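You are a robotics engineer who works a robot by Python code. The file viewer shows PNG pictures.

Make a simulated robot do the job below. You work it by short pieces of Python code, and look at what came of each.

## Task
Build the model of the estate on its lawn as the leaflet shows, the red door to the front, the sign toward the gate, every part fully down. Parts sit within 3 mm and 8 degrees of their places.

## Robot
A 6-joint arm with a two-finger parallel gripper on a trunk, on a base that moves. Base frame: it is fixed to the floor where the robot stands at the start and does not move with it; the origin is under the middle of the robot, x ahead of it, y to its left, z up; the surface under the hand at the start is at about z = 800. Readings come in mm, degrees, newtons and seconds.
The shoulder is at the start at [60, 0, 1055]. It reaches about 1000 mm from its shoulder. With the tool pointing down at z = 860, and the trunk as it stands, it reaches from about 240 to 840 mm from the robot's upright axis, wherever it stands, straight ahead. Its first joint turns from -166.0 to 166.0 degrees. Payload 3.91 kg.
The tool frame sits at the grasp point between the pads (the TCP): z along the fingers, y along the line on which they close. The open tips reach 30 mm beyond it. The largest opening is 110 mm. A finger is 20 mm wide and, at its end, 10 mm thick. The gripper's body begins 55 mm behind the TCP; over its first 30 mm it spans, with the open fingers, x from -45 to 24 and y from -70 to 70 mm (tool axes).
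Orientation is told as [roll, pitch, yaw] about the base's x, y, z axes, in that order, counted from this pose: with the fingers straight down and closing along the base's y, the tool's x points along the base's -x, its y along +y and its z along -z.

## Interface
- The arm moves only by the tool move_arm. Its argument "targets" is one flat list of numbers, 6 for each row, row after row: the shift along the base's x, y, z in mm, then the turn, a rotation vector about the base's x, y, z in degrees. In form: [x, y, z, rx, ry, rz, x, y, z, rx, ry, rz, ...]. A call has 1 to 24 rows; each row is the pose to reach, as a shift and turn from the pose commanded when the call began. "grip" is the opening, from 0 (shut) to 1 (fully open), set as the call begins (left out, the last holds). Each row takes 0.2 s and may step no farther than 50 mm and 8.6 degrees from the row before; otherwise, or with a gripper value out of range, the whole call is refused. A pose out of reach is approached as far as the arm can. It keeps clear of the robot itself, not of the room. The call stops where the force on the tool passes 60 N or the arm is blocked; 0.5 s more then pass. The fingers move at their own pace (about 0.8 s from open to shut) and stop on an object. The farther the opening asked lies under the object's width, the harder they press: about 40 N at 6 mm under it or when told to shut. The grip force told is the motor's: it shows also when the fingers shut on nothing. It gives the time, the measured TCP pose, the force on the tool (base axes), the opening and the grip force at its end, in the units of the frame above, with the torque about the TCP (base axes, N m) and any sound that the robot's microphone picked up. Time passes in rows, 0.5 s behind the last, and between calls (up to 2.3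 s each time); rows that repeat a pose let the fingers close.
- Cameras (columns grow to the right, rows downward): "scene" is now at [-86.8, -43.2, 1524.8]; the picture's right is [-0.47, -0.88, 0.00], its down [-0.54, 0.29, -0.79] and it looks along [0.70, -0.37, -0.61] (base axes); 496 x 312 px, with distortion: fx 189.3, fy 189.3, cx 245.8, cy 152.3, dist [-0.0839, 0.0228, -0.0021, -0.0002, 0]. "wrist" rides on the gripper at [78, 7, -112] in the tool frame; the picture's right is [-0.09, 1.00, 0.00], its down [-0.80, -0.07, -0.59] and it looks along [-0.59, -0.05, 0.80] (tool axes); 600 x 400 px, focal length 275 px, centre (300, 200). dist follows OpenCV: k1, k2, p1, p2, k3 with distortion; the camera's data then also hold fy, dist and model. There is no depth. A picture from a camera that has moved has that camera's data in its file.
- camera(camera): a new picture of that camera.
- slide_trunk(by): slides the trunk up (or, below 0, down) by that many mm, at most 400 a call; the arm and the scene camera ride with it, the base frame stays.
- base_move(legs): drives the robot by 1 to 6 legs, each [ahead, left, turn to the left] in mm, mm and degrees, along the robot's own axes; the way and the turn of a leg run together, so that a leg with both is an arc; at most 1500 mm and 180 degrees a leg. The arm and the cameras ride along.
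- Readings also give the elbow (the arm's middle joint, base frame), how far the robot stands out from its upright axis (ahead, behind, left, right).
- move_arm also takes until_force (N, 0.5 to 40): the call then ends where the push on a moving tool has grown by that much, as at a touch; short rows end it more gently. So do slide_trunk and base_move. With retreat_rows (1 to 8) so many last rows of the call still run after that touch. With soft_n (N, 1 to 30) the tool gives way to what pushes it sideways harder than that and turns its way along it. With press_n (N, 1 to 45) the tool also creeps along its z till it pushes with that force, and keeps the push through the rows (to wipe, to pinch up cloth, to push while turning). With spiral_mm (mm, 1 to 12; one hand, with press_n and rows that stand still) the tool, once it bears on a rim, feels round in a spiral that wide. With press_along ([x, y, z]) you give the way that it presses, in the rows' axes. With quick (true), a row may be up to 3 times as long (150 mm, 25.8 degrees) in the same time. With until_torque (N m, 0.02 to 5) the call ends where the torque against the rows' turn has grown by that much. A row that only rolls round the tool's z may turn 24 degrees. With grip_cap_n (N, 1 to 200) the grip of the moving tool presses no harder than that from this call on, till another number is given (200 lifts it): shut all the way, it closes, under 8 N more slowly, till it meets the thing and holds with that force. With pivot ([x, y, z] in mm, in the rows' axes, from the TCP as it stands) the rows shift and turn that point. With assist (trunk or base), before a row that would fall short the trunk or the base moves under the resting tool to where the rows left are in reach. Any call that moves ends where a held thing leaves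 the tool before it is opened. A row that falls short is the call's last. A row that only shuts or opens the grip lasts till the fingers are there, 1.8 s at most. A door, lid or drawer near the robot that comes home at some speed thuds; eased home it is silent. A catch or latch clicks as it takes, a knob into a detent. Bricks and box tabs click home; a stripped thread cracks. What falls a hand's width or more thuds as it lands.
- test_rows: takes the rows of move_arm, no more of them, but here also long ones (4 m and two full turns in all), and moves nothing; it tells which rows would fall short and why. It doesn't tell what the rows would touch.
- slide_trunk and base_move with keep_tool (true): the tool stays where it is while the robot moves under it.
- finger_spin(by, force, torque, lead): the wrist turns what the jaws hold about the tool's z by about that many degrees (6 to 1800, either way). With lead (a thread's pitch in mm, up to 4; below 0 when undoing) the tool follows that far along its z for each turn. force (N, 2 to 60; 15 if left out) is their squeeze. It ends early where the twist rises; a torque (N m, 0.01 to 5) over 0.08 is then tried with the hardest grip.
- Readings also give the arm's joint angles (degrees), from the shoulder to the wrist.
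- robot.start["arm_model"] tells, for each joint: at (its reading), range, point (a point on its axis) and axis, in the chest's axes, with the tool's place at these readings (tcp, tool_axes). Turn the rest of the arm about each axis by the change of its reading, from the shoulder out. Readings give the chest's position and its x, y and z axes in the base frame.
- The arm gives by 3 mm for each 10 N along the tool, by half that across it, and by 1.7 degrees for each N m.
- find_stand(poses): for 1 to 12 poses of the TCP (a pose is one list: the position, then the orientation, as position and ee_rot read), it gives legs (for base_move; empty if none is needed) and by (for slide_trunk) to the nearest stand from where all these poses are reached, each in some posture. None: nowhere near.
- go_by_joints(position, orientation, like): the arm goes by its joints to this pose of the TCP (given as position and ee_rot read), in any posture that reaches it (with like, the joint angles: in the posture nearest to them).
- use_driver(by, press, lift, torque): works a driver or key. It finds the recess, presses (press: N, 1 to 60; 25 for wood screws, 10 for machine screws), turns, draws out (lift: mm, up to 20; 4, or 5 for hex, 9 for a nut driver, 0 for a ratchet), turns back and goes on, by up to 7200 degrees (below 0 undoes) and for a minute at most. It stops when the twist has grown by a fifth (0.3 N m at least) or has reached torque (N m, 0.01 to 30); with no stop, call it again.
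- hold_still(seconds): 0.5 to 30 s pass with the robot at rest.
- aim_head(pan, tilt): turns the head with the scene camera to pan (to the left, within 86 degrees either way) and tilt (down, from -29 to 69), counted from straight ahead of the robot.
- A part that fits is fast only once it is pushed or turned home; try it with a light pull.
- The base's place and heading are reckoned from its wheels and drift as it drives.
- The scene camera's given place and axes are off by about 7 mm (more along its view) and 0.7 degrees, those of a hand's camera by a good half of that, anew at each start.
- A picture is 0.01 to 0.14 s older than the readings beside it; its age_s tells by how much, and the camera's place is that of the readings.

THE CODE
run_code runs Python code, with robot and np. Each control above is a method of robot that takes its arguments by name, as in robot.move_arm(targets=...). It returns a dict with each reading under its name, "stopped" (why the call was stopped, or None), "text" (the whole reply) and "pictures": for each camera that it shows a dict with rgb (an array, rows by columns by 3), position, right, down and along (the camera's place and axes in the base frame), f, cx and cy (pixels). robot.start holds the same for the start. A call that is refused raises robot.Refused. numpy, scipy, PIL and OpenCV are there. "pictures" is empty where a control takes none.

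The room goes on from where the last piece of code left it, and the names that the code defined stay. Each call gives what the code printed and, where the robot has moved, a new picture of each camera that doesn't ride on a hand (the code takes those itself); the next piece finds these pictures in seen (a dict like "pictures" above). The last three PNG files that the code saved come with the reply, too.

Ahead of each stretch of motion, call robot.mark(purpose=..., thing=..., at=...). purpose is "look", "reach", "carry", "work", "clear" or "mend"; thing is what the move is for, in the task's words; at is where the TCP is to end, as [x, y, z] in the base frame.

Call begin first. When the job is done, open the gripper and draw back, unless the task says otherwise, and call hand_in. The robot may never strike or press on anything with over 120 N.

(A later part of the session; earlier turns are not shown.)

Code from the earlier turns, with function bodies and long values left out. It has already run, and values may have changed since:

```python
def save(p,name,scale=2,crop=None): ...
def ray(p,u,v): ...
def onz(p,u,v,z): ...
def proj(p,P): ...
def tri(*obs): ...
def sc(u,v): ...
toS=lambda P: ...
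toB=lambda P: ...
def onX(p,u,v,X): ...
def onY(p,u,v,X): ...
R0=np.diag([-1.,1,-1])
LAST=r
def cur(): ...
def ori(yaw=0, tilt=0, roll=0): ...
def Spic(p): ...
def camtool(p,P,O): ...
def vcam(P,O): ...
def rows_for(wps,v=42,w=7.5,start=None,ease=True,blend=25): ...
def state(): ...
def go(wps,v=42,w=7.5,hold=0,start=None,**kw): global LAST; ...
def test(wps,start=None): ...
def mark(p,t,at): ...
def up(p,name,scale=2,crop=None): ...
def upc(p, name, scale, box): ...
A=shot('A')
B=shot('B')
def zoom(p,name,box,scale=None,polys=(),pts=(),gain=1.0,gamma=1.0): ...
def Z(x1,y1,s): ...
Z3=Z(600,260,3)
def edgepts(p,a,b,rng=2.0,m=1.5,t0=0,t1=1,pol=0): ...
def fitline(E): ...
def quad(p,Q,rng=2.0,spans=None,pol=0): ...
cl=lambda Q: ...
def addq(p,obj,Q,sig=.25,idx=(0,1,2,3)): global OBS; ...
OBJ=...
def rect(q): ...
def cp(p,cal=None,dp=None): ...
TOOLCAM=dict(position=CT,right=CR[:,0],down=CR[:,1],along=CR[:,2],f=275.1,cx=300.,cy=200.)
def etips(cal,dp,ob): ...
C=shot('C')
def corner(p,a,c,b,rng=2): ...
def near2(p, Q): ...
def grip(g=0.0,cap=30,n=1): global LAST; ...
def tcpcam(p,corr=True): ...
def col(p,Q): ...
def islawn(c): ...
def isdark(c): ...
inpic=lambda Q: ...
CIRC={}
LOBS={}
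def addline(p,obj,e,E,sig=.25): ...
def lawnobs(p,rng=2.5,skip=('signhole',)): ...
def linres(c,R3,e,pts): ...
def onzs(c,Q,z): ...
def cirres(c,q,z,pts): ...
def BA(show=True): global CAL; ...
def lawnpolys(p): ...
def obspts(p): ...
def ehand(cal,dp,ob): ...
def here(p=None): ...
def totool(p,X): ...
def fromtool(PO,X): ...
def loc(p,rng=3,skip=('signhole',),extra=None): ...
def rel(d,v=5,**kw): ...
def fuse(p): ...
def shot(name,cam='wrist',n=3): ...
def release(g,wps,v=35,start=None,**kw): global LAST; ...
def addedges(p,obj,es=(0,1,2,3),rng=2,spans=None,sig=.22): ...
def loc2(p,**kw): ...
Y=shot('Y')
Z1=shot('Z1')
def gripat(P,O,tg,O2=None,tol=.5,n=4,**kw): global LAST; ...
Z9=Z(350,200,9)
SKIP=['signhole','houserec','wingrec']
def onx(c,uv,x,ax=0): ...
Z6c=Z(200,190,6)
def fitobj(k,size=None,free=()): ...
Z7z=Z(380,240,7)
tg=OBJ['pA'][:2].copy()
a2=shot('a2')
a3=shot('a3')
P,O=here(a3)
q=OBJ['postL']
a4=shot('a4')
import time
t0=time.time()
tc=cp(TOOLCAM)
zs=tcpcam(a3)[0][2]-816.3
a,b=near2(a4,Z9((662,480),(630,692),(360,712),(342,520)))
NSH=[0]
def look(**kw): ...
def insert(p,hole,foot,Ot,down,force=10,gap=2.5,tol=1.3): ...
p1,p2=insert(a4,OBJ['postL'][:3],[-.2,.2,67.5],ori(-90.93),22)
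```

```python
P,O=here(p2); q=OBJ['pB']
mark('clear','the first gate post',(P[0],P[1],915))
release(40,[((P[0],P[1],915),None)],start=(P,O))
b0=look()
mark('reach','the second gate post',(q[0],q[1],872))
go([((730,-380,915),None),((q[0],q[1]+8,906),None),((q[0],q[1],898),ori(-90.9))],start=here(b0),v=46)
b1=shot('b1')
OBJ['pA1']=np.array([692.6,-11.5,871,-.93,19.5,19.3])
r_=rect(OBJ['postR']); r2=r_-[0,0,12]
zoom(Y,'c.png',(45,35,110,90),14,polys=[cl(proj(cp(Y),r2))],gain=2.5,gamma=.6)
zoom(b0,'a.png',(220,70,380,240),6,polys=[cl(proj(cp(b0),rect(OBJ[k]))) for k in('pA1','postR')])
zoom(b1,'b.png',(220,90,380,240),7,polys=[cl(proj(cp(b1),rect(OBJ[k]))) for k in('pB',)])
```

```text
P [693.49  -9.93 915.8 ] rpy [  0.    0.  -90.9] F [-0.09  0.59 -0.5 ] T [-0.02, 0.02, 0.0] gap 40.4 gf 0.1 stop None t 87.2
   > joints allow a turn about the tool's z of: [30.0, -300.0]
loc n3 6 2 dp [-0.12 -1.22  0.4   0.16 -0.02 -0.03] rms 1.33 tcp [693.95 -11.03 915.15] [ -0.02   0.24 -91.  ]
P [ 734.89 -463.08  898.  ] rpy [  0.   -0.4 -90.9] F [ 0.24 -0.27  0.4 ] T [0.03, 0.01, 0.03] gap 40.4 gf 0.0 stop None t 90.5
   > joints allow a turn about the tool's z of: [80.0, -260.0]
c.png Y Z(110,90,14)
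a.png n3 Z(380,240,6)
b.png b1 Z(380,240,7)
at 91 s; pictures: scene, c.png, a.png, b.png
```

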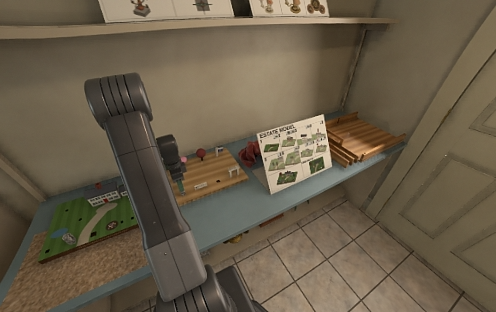

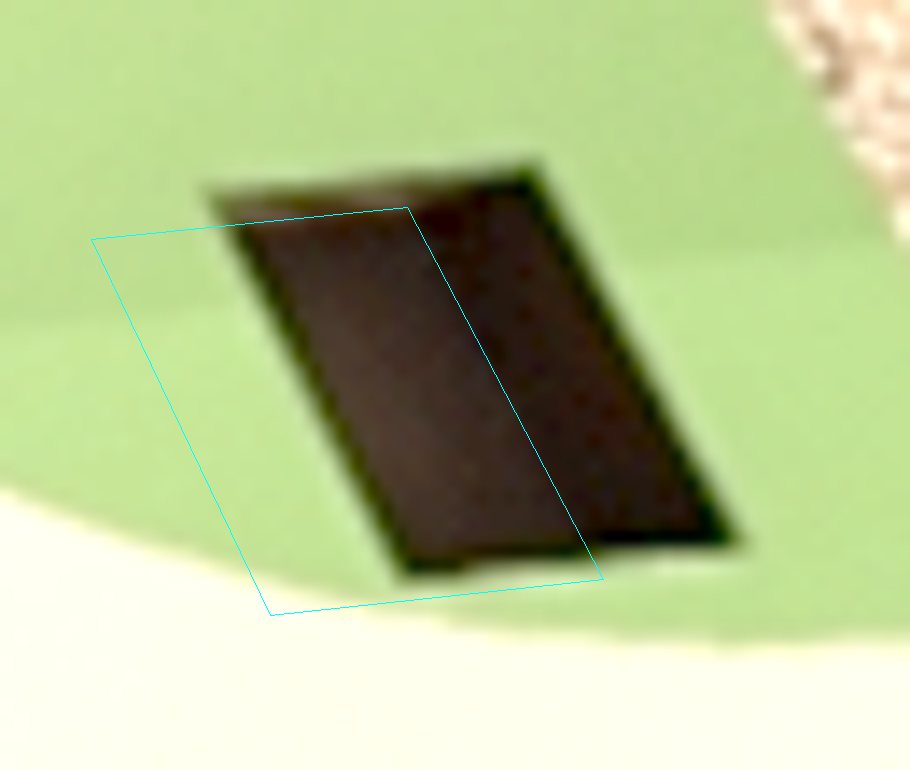

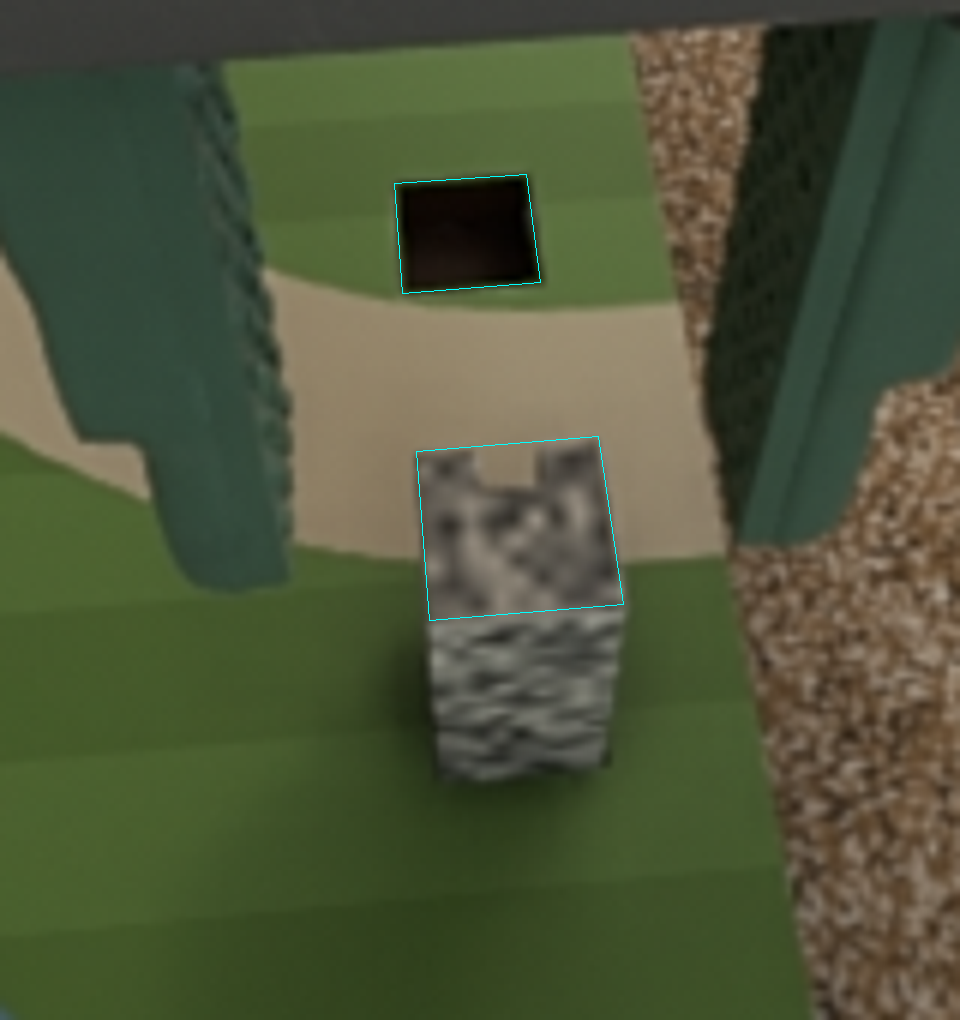

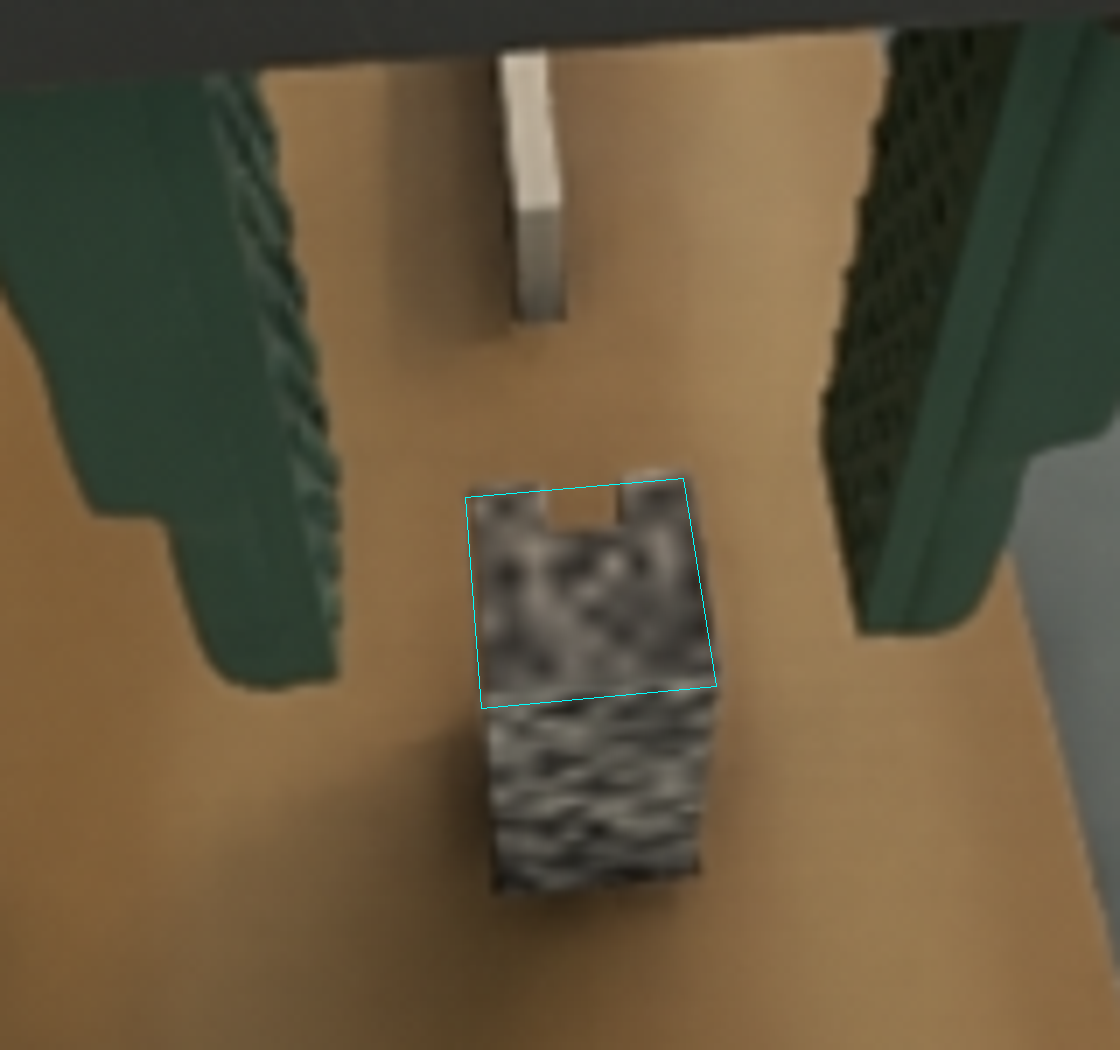

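```python
addq(b0,'pA1',Z(380,240,6)((624,605),(598,438),(418,453),(429,622)),.3)
addq(b1,'pB',Z7z((717,677),(688,469),(469,488),(482,699)),.3); OBJ['pB'][2]=862.4
fitobj('pB',(19.5,19.3)); loc(b1,skip=SKIP); fitobj('pB',(19.5,19.3)); loc(b1,skip=SKIP)
tg=OBJ['pB'][:2].copy()
go([((*tg,888),ori(-90.9)),((*tg,872),None)],v=15,start=here(b1))
b2=shot('b2')
Q2=proj(cp(b2),rect(OBJ['pB'])); addedges(b2,'pB',(0,2,3),2.5); addedges(b2,'pB',(1,),2.5,{1:(0,.35)}); P,O=loc2(b2,skip=SKIP)
zoom(b2,'b.png',(220,90,380,240),7,polys=[cl(proj(cp(b2),rect(OBJ[k]))) for k in('pB',)],pts=obspts(b2))
```

```text
pB [ 735.7  -463.62  861.24   -0.61   19.46   19.41] rms 1.28
loc b1 0 0 dp [ 0.04 -0.01 -0.54  0.03 -0.01  0.02] rms 0.92 tcp [ 735.6  -463.51  897.3 ] [  0.01  -0.32 -90.98]
pB [ 735.75 -463.47  861.16   -0.67   19.44   19.56] rms 0.86
loc b1 0 0 dp [ 0.08  0.15 -0.57  0.04 -0.01  0.01] rms 0.76 tcp [ 735.65 -463.34  897.26] [  0.01  -0.31 -90.99]
P [ 733.34 -463.53  873.3 ] rpy [ -0.    0.2 -91.1] F [ 0.15  0.33 -0.3 ] T [-0.02, 0.02, -0.01] gap 40.4 gf 0.0 stop None t 91.5
   > joints allow a turn about the tool's z of: [80.0, -260.0]
loc b2 4 0 dp [-0.08 -0.72 -0.32 -0.04  0.02  0.03] rms 2.13 tcp [ 733.91 -464.06  872.52] [ -0.     0.13 -91.08]
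b.png b2 Z(380,240,7)
at 92 s; pictures: scene, b.png
```

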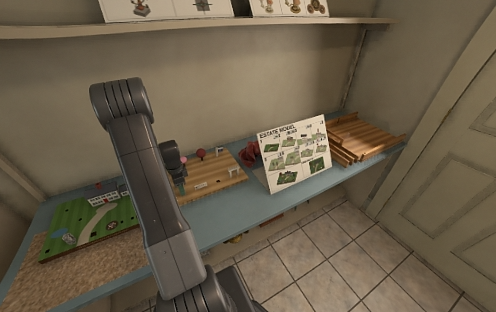

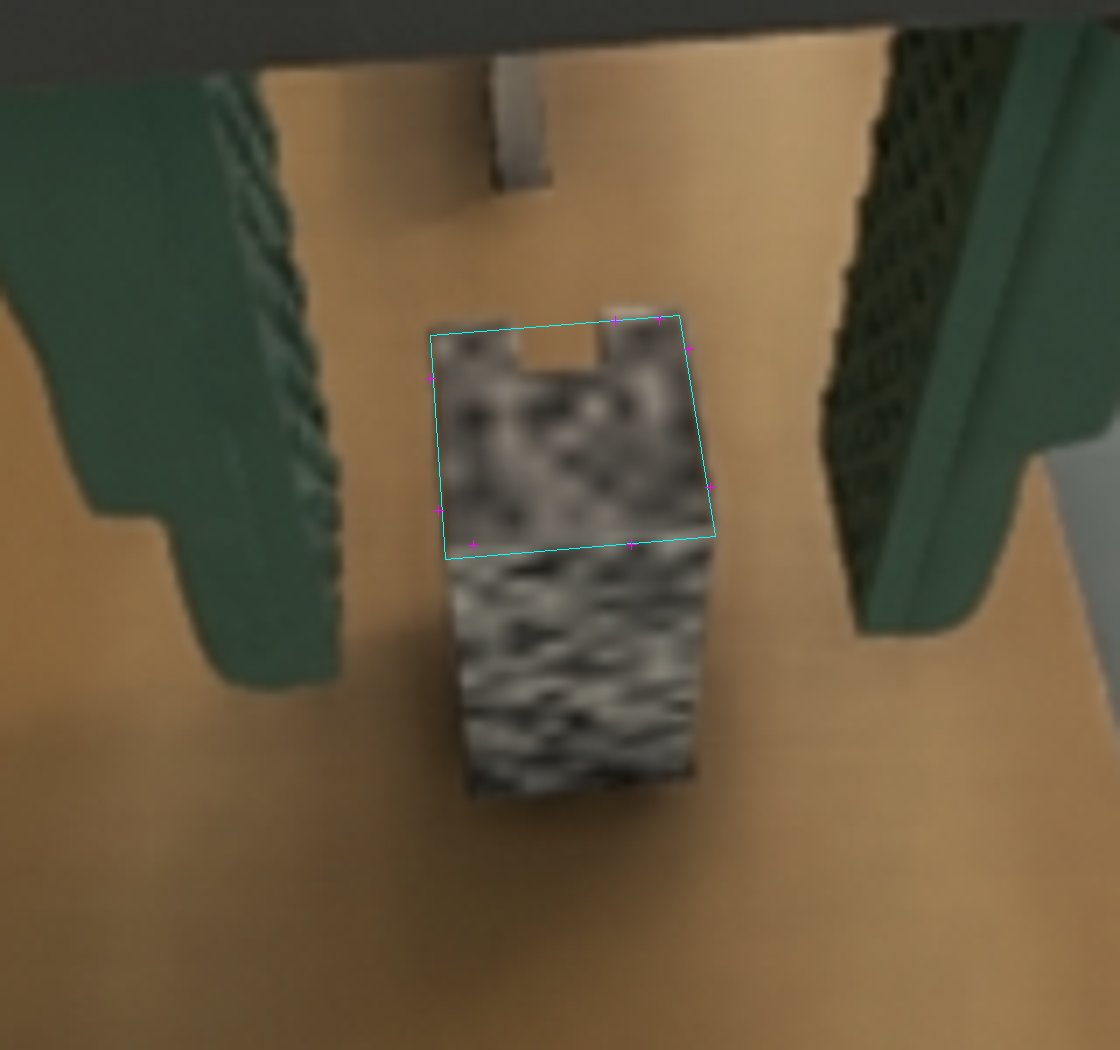

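```python
for k in [k for k in LOBS if k[0]=='b2']: del LOBS[k]
gripat(P,O,[735.75,P[1]],tol=.6)
b3=shot('b3'); P,O=here(b3)
q=OBJ['postR']; mark('carry','the second gate post',(q[0],q[1],881))
def turnpath(P,O,lift,pts,yaw1,n=22,**kw):
    global LAST
    y0=O.as_euler('xyz',degrees=True)[2]; rows=[np.r_[0,0,l,0,0,0] for l in lift]
    Ps=np.array([P+[0,0,lift[-1] if lift else 0]]+[np.array(p,float) for p in pts]); s=np.r_[0,np.cumsum(np.linalg.norm(np.diff(Ps,axis=0),axis=1))]; s/=s[-1]
    w=np.ones(n); w[0]=.7; w[-1]=.6; t=np.cumsum(w)/w.sum()
    for x in t:
        p=np.array([np.interp(x,s,Ps[:,k]) for k in range(3)])
        rows.append(np.r_[toB(p-P),toB((ori(y0+(yaw1-y0)*x)*O.inv()).as_rotvec(degrees=True))])
    T=[float(x) for x in np.ravel(rows)]; r=robot.test_rows(targets=T)['text']; print(r); assert 'every row is in reach' in r
    LAST=robot.move_arm(targets=T,**kw); state()
turnpath(P,O,[11,26],[(730,-420,912),(q[0],q[1]-2,906)],88.5)
b4=look()
zoom(b3,'a.png',(240,90,350,200),9); zoom(b4,'b.png',(240,90,350,200),9,polys=lawnpolys(b4),gamma=.8);zoom(b4,'c.png',(0,0,600,260),3,polys=lawnpolys(b4),pts=obspts(b4))
```

```text
P [ 735.01 -462.56  873.1 ] rpy [  0.2   0.2 -90.9] F [-0.91 -0.65  1.2 ] T [-0.02, 0.03, 0.02] gap 19.2 gf 40.1 stop None t 92.4
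   > mean force: [0.22, -0.08, 0.42]
   > joints allow a turn about the tool's z of: [80.0, -260.0]
every row is in reach
P [691.27 -86.29 904.4 ] rpy [-0.2  0.2 88.9] F [-0.23 -0.44 -1.  ] T [0.03, 0.01, 0.02] gap 19.2 gf 40.0 stop None t 98.4
   > joints allow a turn about the tool's z of: [220.0, -120.0]
loc n4 3 1 dp [-0.03  0.32 -0.12  0.02 -0.01  0.  ] rms 0.27 tcp [691.87 -86.27 904.67] [-0.13  0.17 88.8 ]
a.png b3 Z(350,200,9)
b.png n4 Z(350,200,9)
c.png n4 Z(600,260,3)
at 98 s; pictures: scene, a.png, b.png, c.png
```

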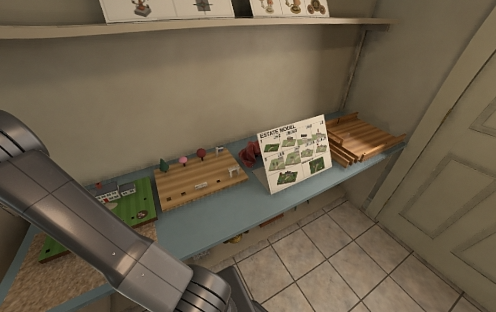

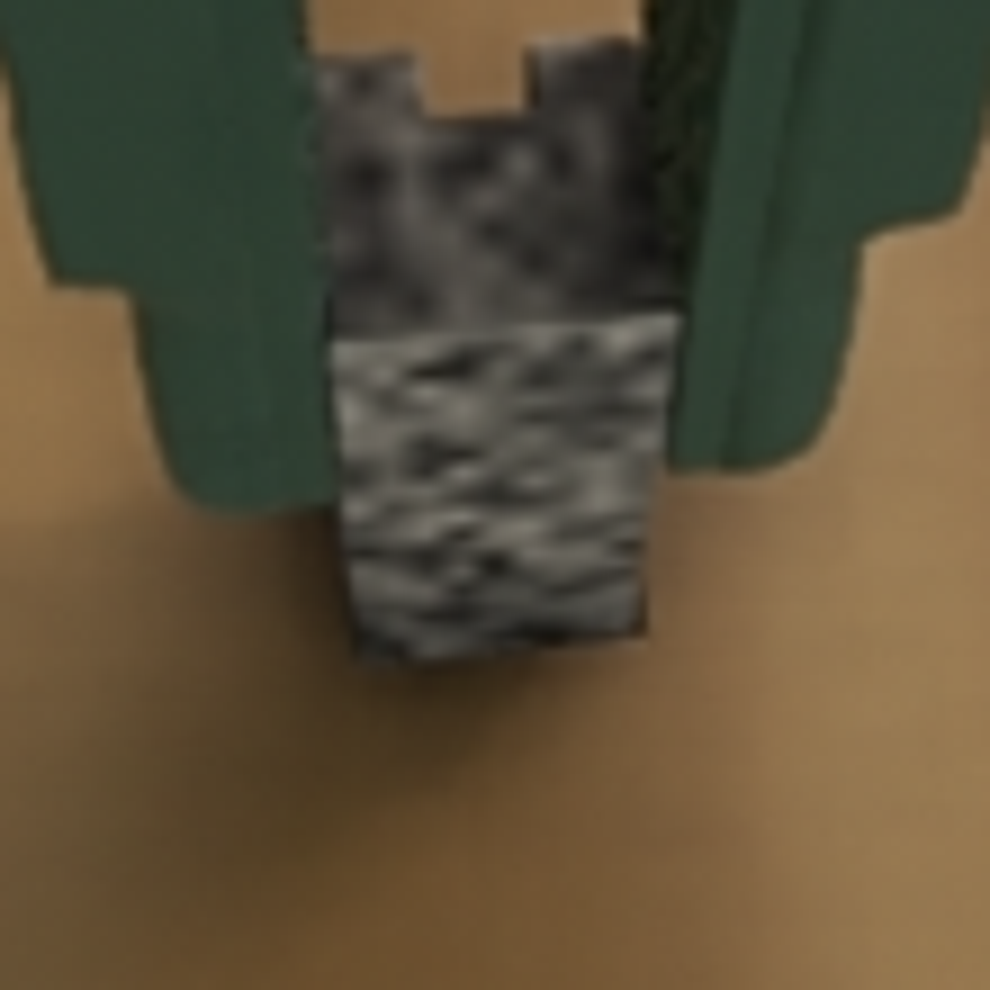

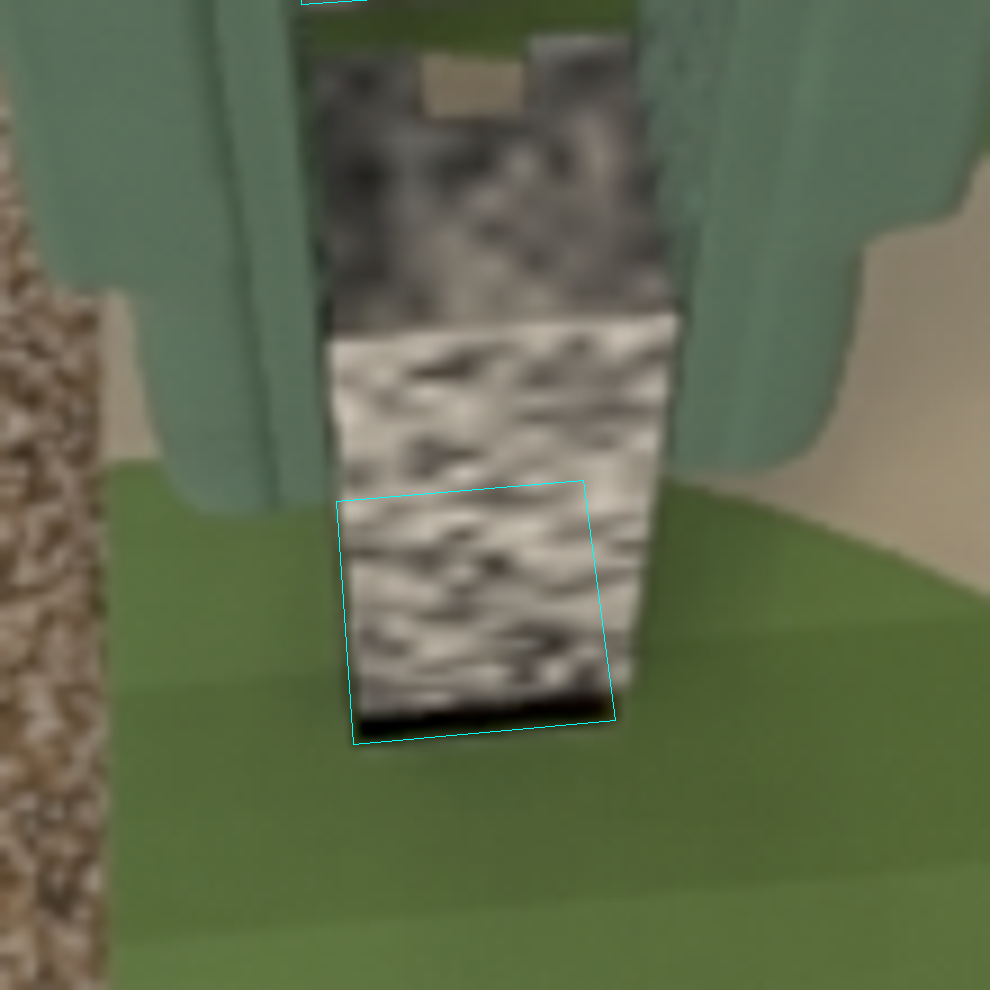

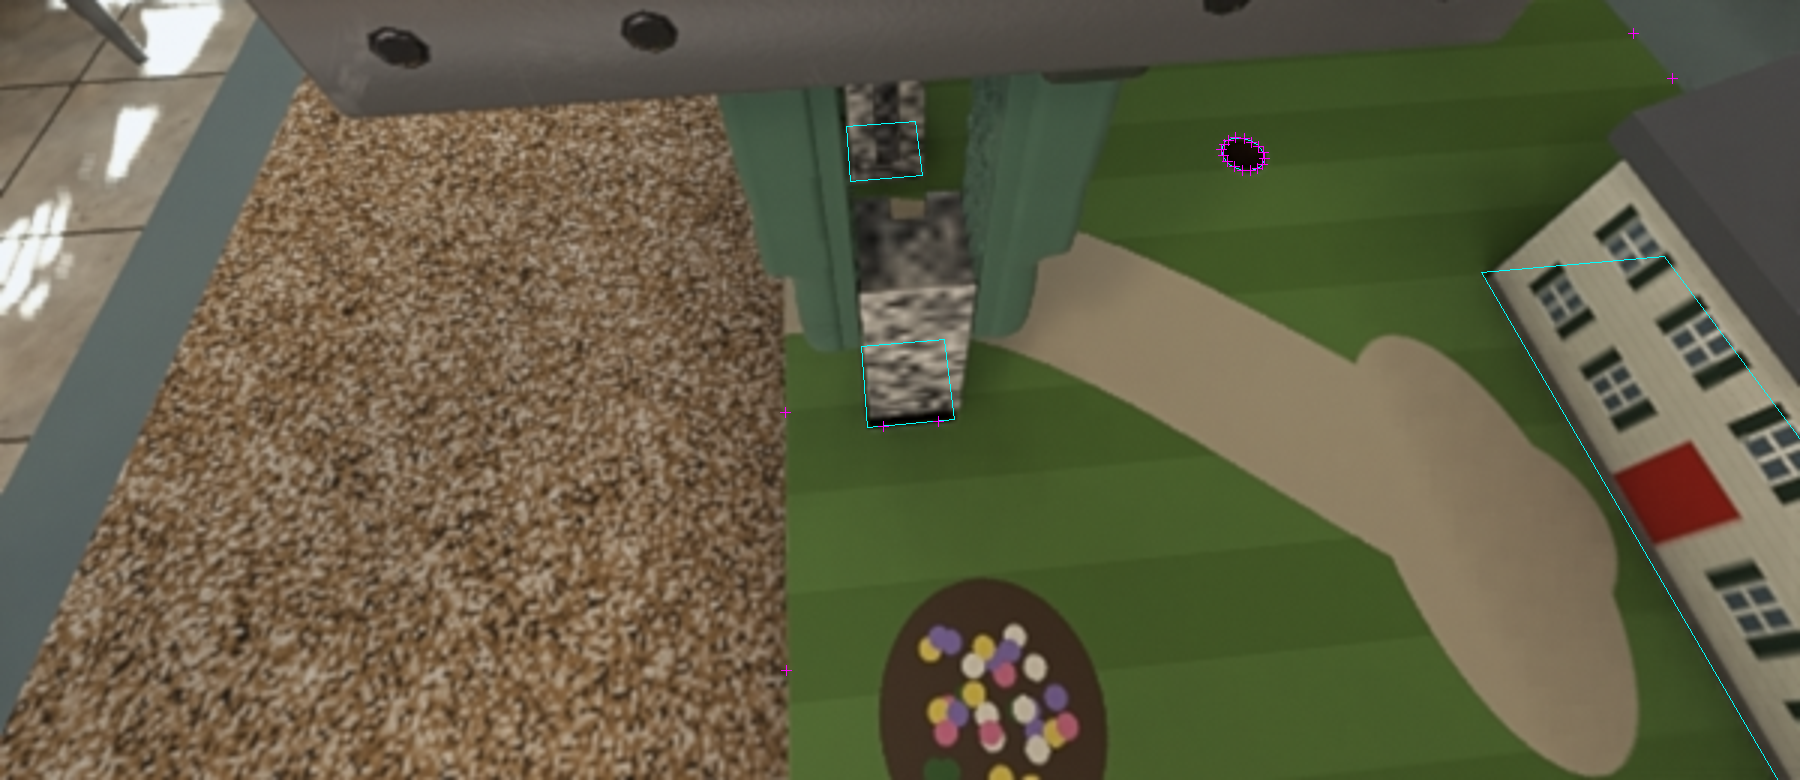

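```python
SKIP.append('postL')
p1,p2=insert(b4,OBJ['postR'][:3],[-.2,.2,68],ori(89.07),20)
zoom(p1,'a.png',(240,90,350,200),9,polys=lawnpolys(p1),gamma=.8)
if p2: zoom(p2,'b.png',(240,90,350,200),9,polys=lawnpolys(p2),gamma=.8)
# gate on the tray
OBJ['g0']=np.array([734.3,-552,839,-.9,5,60.])
addq(B,'g0',quad(B,Z(345,240,5)((644,770),(569,451),(545,453),(615,773)),1.2))
addq(b1,'g0',Z7z((563,205),(0,0),(0,0),(514,209)),.3,(0,3)); addq(Z1,'g0',Z3((0,0),(962,671),(936,673),(0,0)),.35,(1,2)); addq(C,'g0',Z6c((100,305),(0,0),(0,0),(50,310)),.35,(0,3))
fitobj('g0')
zoom(A,'c.png',(365,0,460,55),14,polys=[cl(proj(cp(A),rect(OBJ['g0'])))])
```

```text
tcp at touch [691.52 -83.96 892.86]
P [691.13 -84.09 896.3 ] rpy [ 0.1  0.  88.9] F [-0.21  0.07 -0.2 ] T [0.01, 0.0, -0.02] gap 19.2 gf 39.8 stop None t 99.5
   > joints allow a turn about the tool's z of: [220.0, -120.0]
loc n5 2 1 dp [ 0.62 -0.72 -0.08 -0.04 -0.06 -0.04] rms 0.50 tcp [692.4  -84.31 895.72] [ 0.    0.02 88.8 ]
foot err [ 0.88 -0.37  2.86]
P [691.29 -83.15 883.5 ] rpy [-0.3  0.1 88.9] F [ 1.89 -1.73  2.1 ] T [-0.05, -0.06, 0.02] gap 19.2 gf 39.8 stop stopped in row 7: the force on the tool changed by as much as was asked; the commanded pose now lies on the row's line, as far along as the tool got t 101.4
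   > joints allow a turn about the tool's z of: [220.0, -120.0]
   > stopped in row 7: the force on the tool changed by as much as was asked; the commanded pose now lies on the row's line, as far along as the tool got
loc n6 1 1 dp [ 0.02 -0.19 -0.66 -0.04  0.02  0.02] rms 0.47 tcp [690.91 -83.78 882.33] [-0.3   0.2  88.85]
foot now [ -0.27  -0.07 -10.54]
a.png n5 Z(350,200,9)
b.png n6 Z(350,200,9)
g0 [ 734.52 -553.35  837.54   -0.95    5.17   59.94] rms 0.88
c.png A Z(460,55,14)
at 101 s; pictures: scene, a.png, b.png, c.png
```

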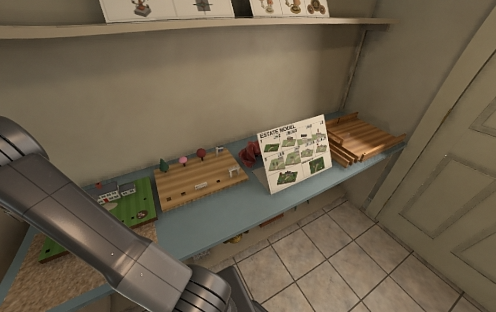

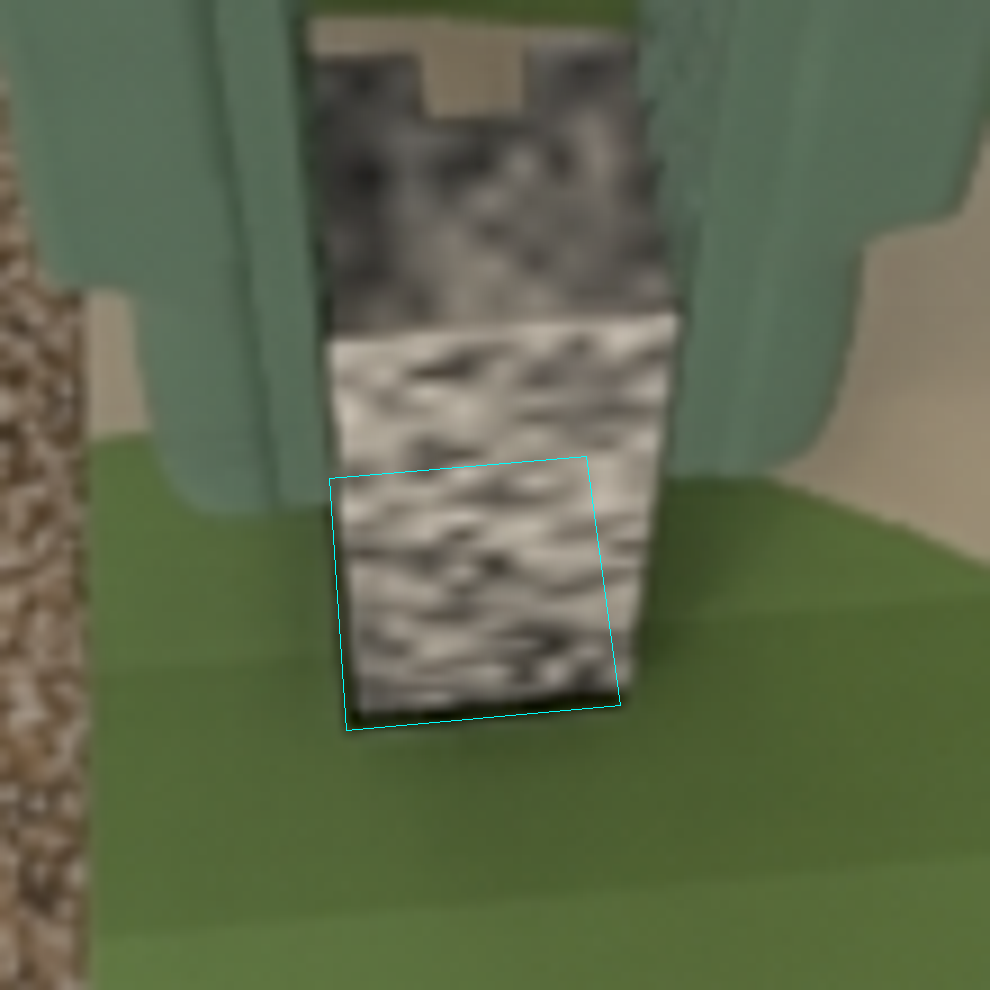

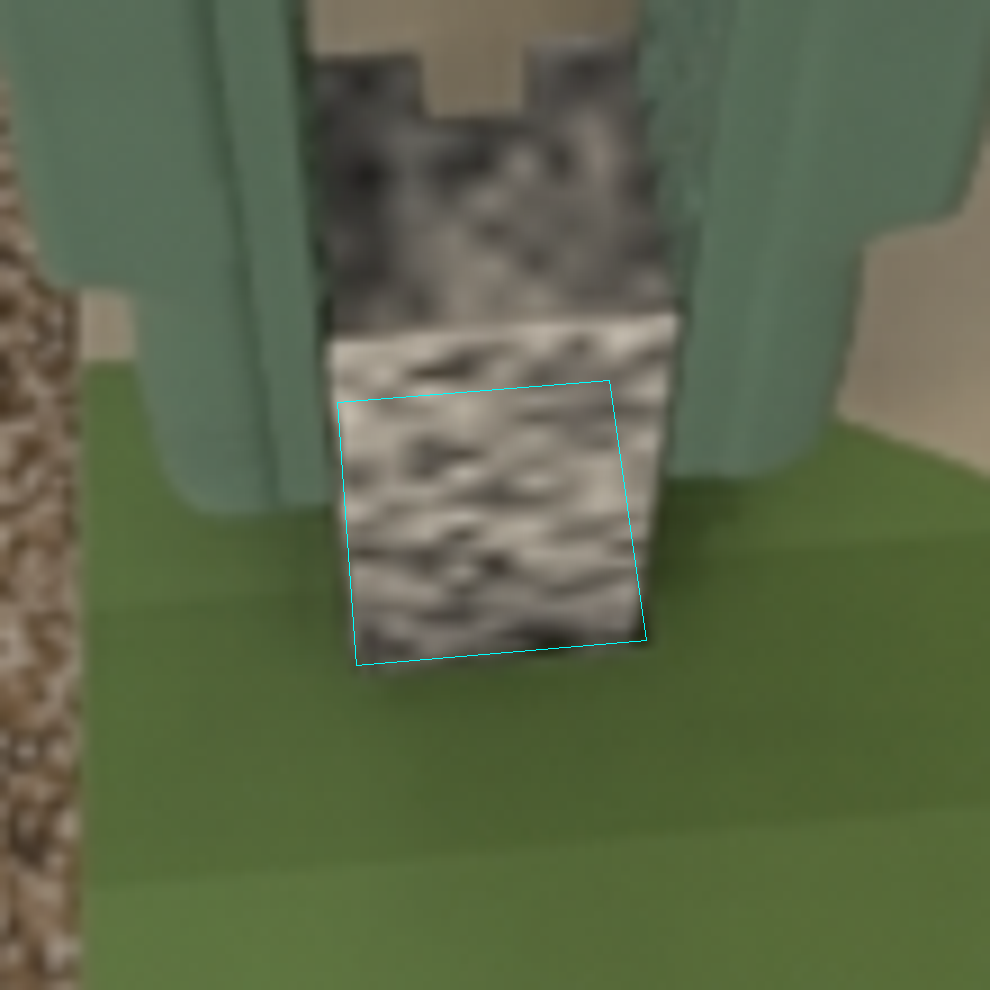

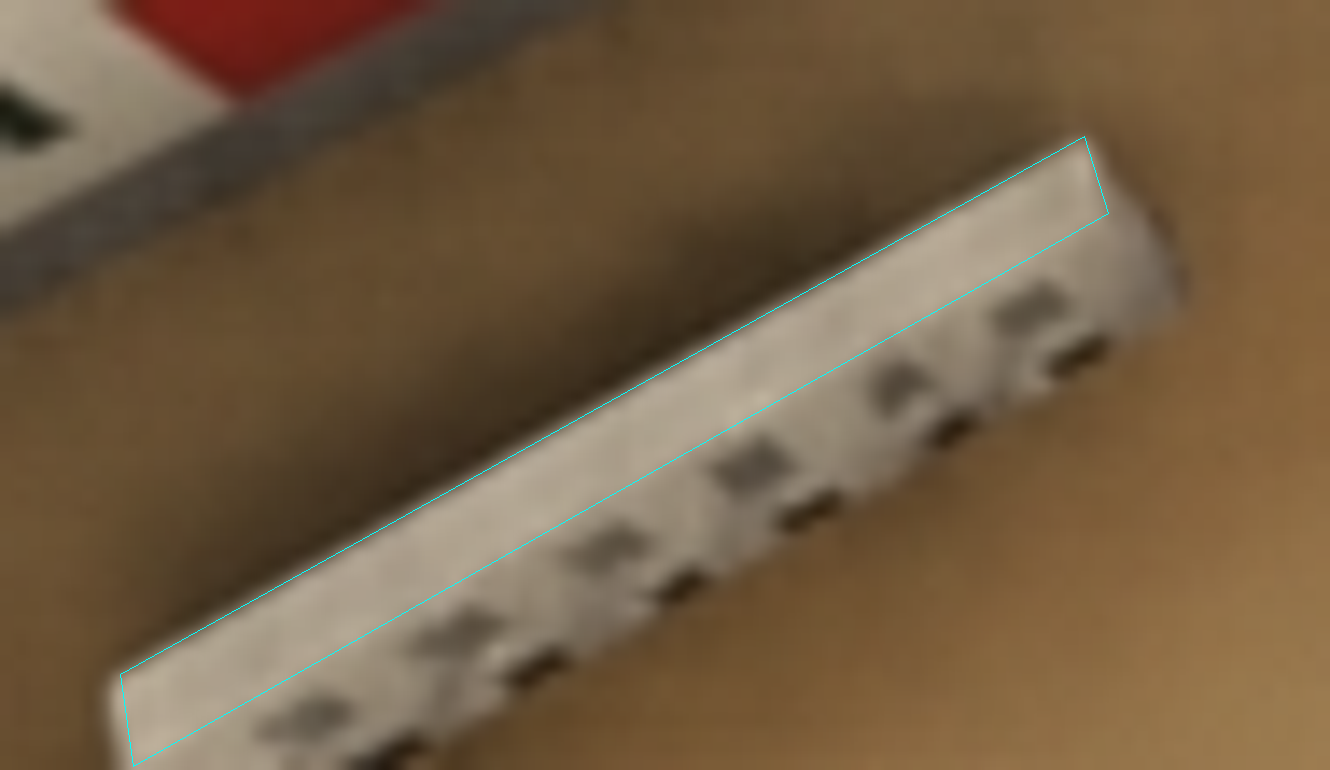

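```python
SKIP.append('postR')
P,O=here(p2); q=OBJ['g0']
mark('clear','the second gate post',(P[0],P[1],915))
release(32,[((P[0],P[1],915),None)],start=(P,O))
c0=look()
mark('reach','the gate',(q[0],q[1],853))
go([((728,-440,912),None),((q[0],q[1]+12,890),None),((q[0],q[1],878),ori(89.05))],start=here(c0),v=46)
g1=shot('g1')
OBJ['pB1']=np.array([691.3,-83.8,871,-.93,19.5,19.3])
zoom(c0,'a.png',(220,70,380,240),6,polys=[cl(proj(cp(c0),rect(OBJ[k]))) for k in('pA1','pB1')])
zoom(g1,'b.png',(220,90,380,240),7,polys=[cl(proj(cp(g1),rect(OBJ[k]))) for k in('g0',)])
```

```text
P [689.35 -84.37 913.6 ] rpy [ 0.3  0.1 89.4] F [-0.83  0.78 -0.3 ] T [0.01, 0.0, -0.02] gap 32.1 gf 0.0 stop None t 102.7
   > joints allow a turn about the tool's z of: [220.0, -120.0]
loc n7 2 1 dp [ 0.44  0.02  0.15  0.02 -0.09 -0.02] rms 0.45 tcp [690.55 -84.48 914.21] [ 0.23  0.09 89.34]
P [ 735.24 -551.29  878.6 ] rpy [ 0.  -0.1 88.9] F [0.25 0.34 1.2 ] T [0.0, -0.02, -0.01] gap 32.1 gf 0.2 stop None t 106.3
   > joints allow a turn about the tool's z of: [270.0, -70.0]
a.png n7 Z(380,240,6)
b.png g1 Z(380,240,7)
at 106 s; pictures: scene, a.png, b.png
```

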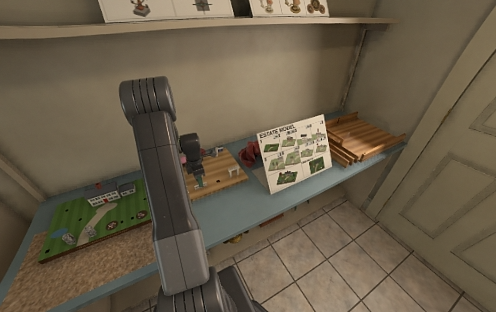

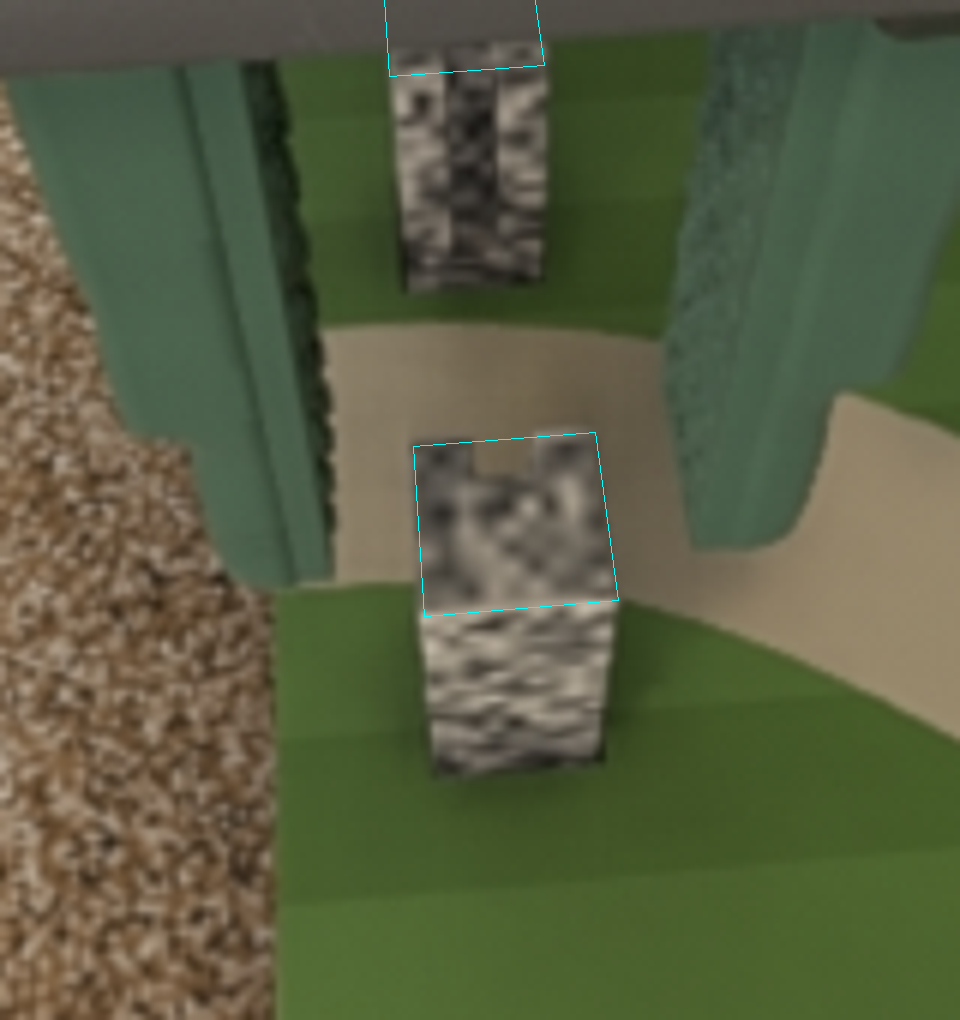

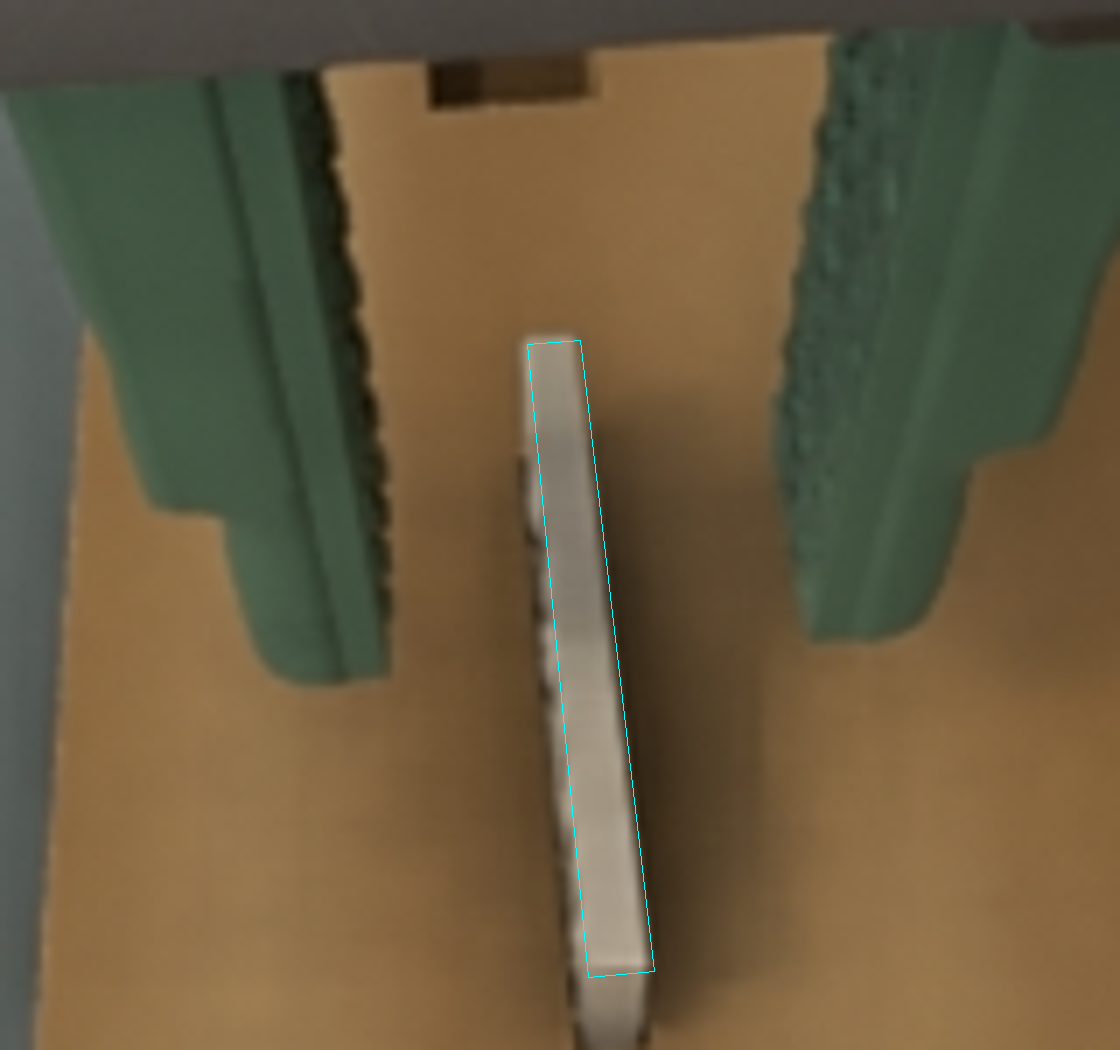

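```python
Z6z=Z(380,240,6)
addq(c0,'pB1',Z6z((413,447),(420,617),(618,600),(595,433)),.3); addq(c0,'pA1',Z6z((0,0),(390,78),(548,66),(0,0)),.4,(1,2))
addq(g1,'g0',Z7z((526,340),(584,972),(648,966),(577,336)),.3); P,O=loc2(g1,skip=SKIP); fitobj('g0'); P,O=loc2(g1,skip=SKIP)
tg=OBJ['g0'][:2].copy()
go([((*tg,868),ori(89.05)),((*tg,851.5),None)],v=15,start=(P,O),grip=22/110)
g2=shot('g2'); addedges(g2,'g0',(1,2,3),3); P,O=loc2(g2,skip=SKIP)
zoom(g2,'b.png',(220,80,380,240),6,polys=[cl(proj(cp(g2),rect(OBJ[k]))) for k in('g0',)],pts=obspts(g2))
```

```text
loc g1 0 0 dp [ 0.34 -0.39 -0.1  -0.03 -0.02  0.03] rms 0.47 tcp [ 735.47 -552.15  878.66] [-0.02 -0.07 88.88]
g0 [ 734.53 -553.34  837.56   -1.02    5.08   59.95] rms 0.80
loc g1 0 0 dp [ 0.32 -0.39 -0.09 -0.03 -0.02  0.01] rms 0.34 tcp [ 735.47 -552.14  878.67] [-0.02 -0.07 88.87]
P [ 733.84 -552.01  851.5 ] rpy [-0.1 -0.6 88.9] F [-0.43 -0.47 -0.8 ] T [-0.01, 0.0, 0.02] gap 22.2 gf 0.0 stop None t 107.4
   > joints allow a turn about the tool's z of: [270.0, -70.0]
loc g2 3 0 dp [ 0.6  -0.17  0.09  0.   -0.03 -0.05] rms 0.54 tcp [ 734.77 -553.09  851.37] [-0.15 -0.58 88.83]
b.png g2 Z(380,240,6)
at 107 s; pictures: scene, b.png
```

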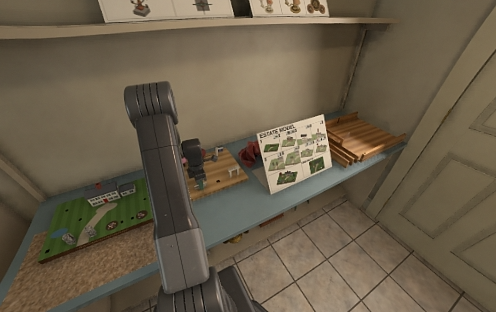

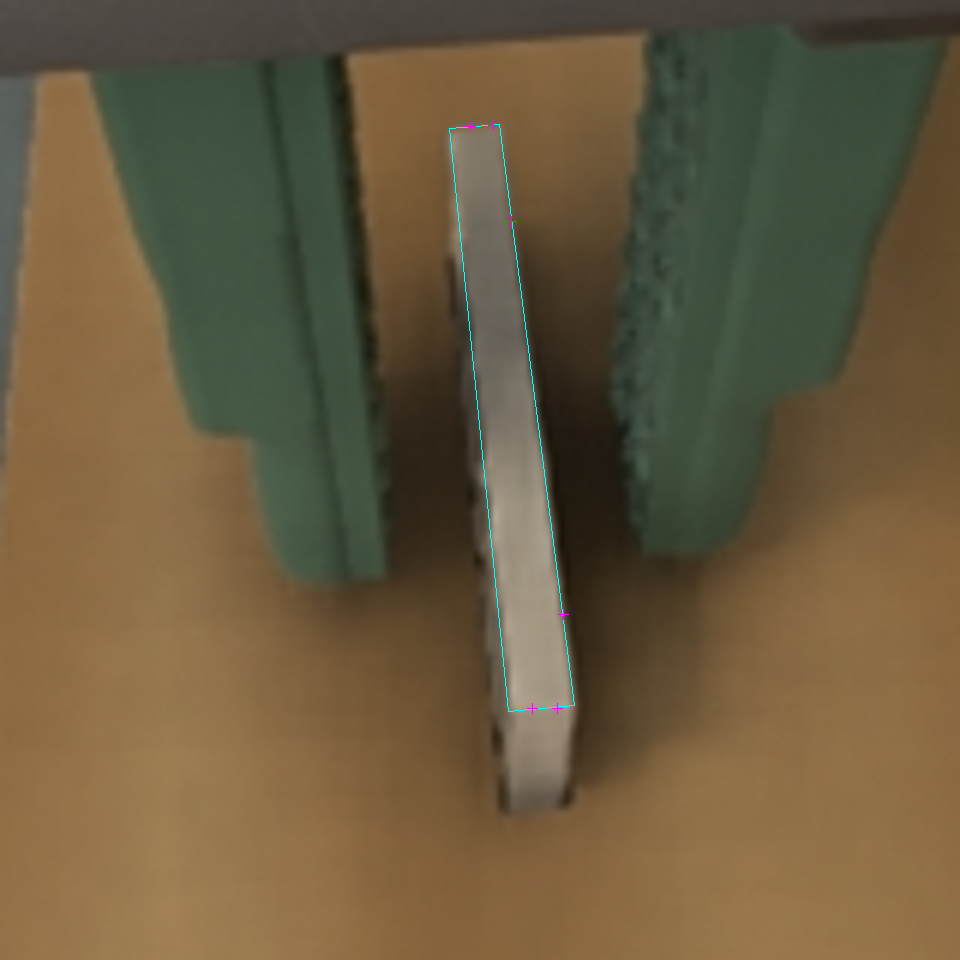

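```python
grip(0,None)
g3=shot('g3'); addedges(g3,'g0',(1,3),2); P,O=loc2(g3,skip=SKIP)
gp=O.as_euler('xyz',degrees=True)[1]
mark('carry','the gate',(692,-47.7,876))
go([((P[0],P[1],876),None),((728,-480,905),None),((697,-170,932),None),((692,-49,928),ori(89.0,-gp))],v=36,start=(P,O))
g4=look()
zoom(g3,'a.png',(220,70,380,240),6); zoom(g4,'b.png',(220,70,380,240),6,polys=[cl(proj(cp(g4),rect(OBJ[k]))) for k in('pA1','pB1')]);zoom(g4,'c.png',(0,0,600,260),3,polys=lawnpolys(g4),pts=obspts(g4))
```

```text
P [ 733.99 -551.69  851.7 ] rpy [ 0.1 -0.1 88.9] F [ 0.27 -0.46 -0.2 ] T [0.0, -0.02, 0.01] gap 3.7 gf 39.8 stop None t 108.1
   > mean force: [-0.1, 0.07, -0.01]
   > joints allow a turn about the tool's z of: [270.0, -70.0]
loc g3 2 0 dp [-0.01 -0.35  0.91  0.03 -0.    0.  ] rms 0.67 tcp [ 733.89 -552.63  851.82] [ 0.1  -0.12 88.91]
P [689.75 -50.7  928.  ] rpy [-0.1 -0.2 88.9] F [-0.78  0.48  0.9 ] T [-0.02, 0.04, -0.03] gap 3.7 gf 39.8 stop None t 112.5
   > joints allow a turn about the tool's z of: [220.0, -120.0]
loc n8 2 2 dp [ 0.3  -0.11 -0.44 -0.02  0.01  0.05] rms 1.06 tcp [691.13 -50.74 927.84] [-0.16 -0.2  88.95]
a.png g3 Z(380,240,6)
b.png n8 Z(380,240,6)
c.png n8 Z(600,260,3)
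at 112 s; pictures: scene, a.png, b.png, c.png
```

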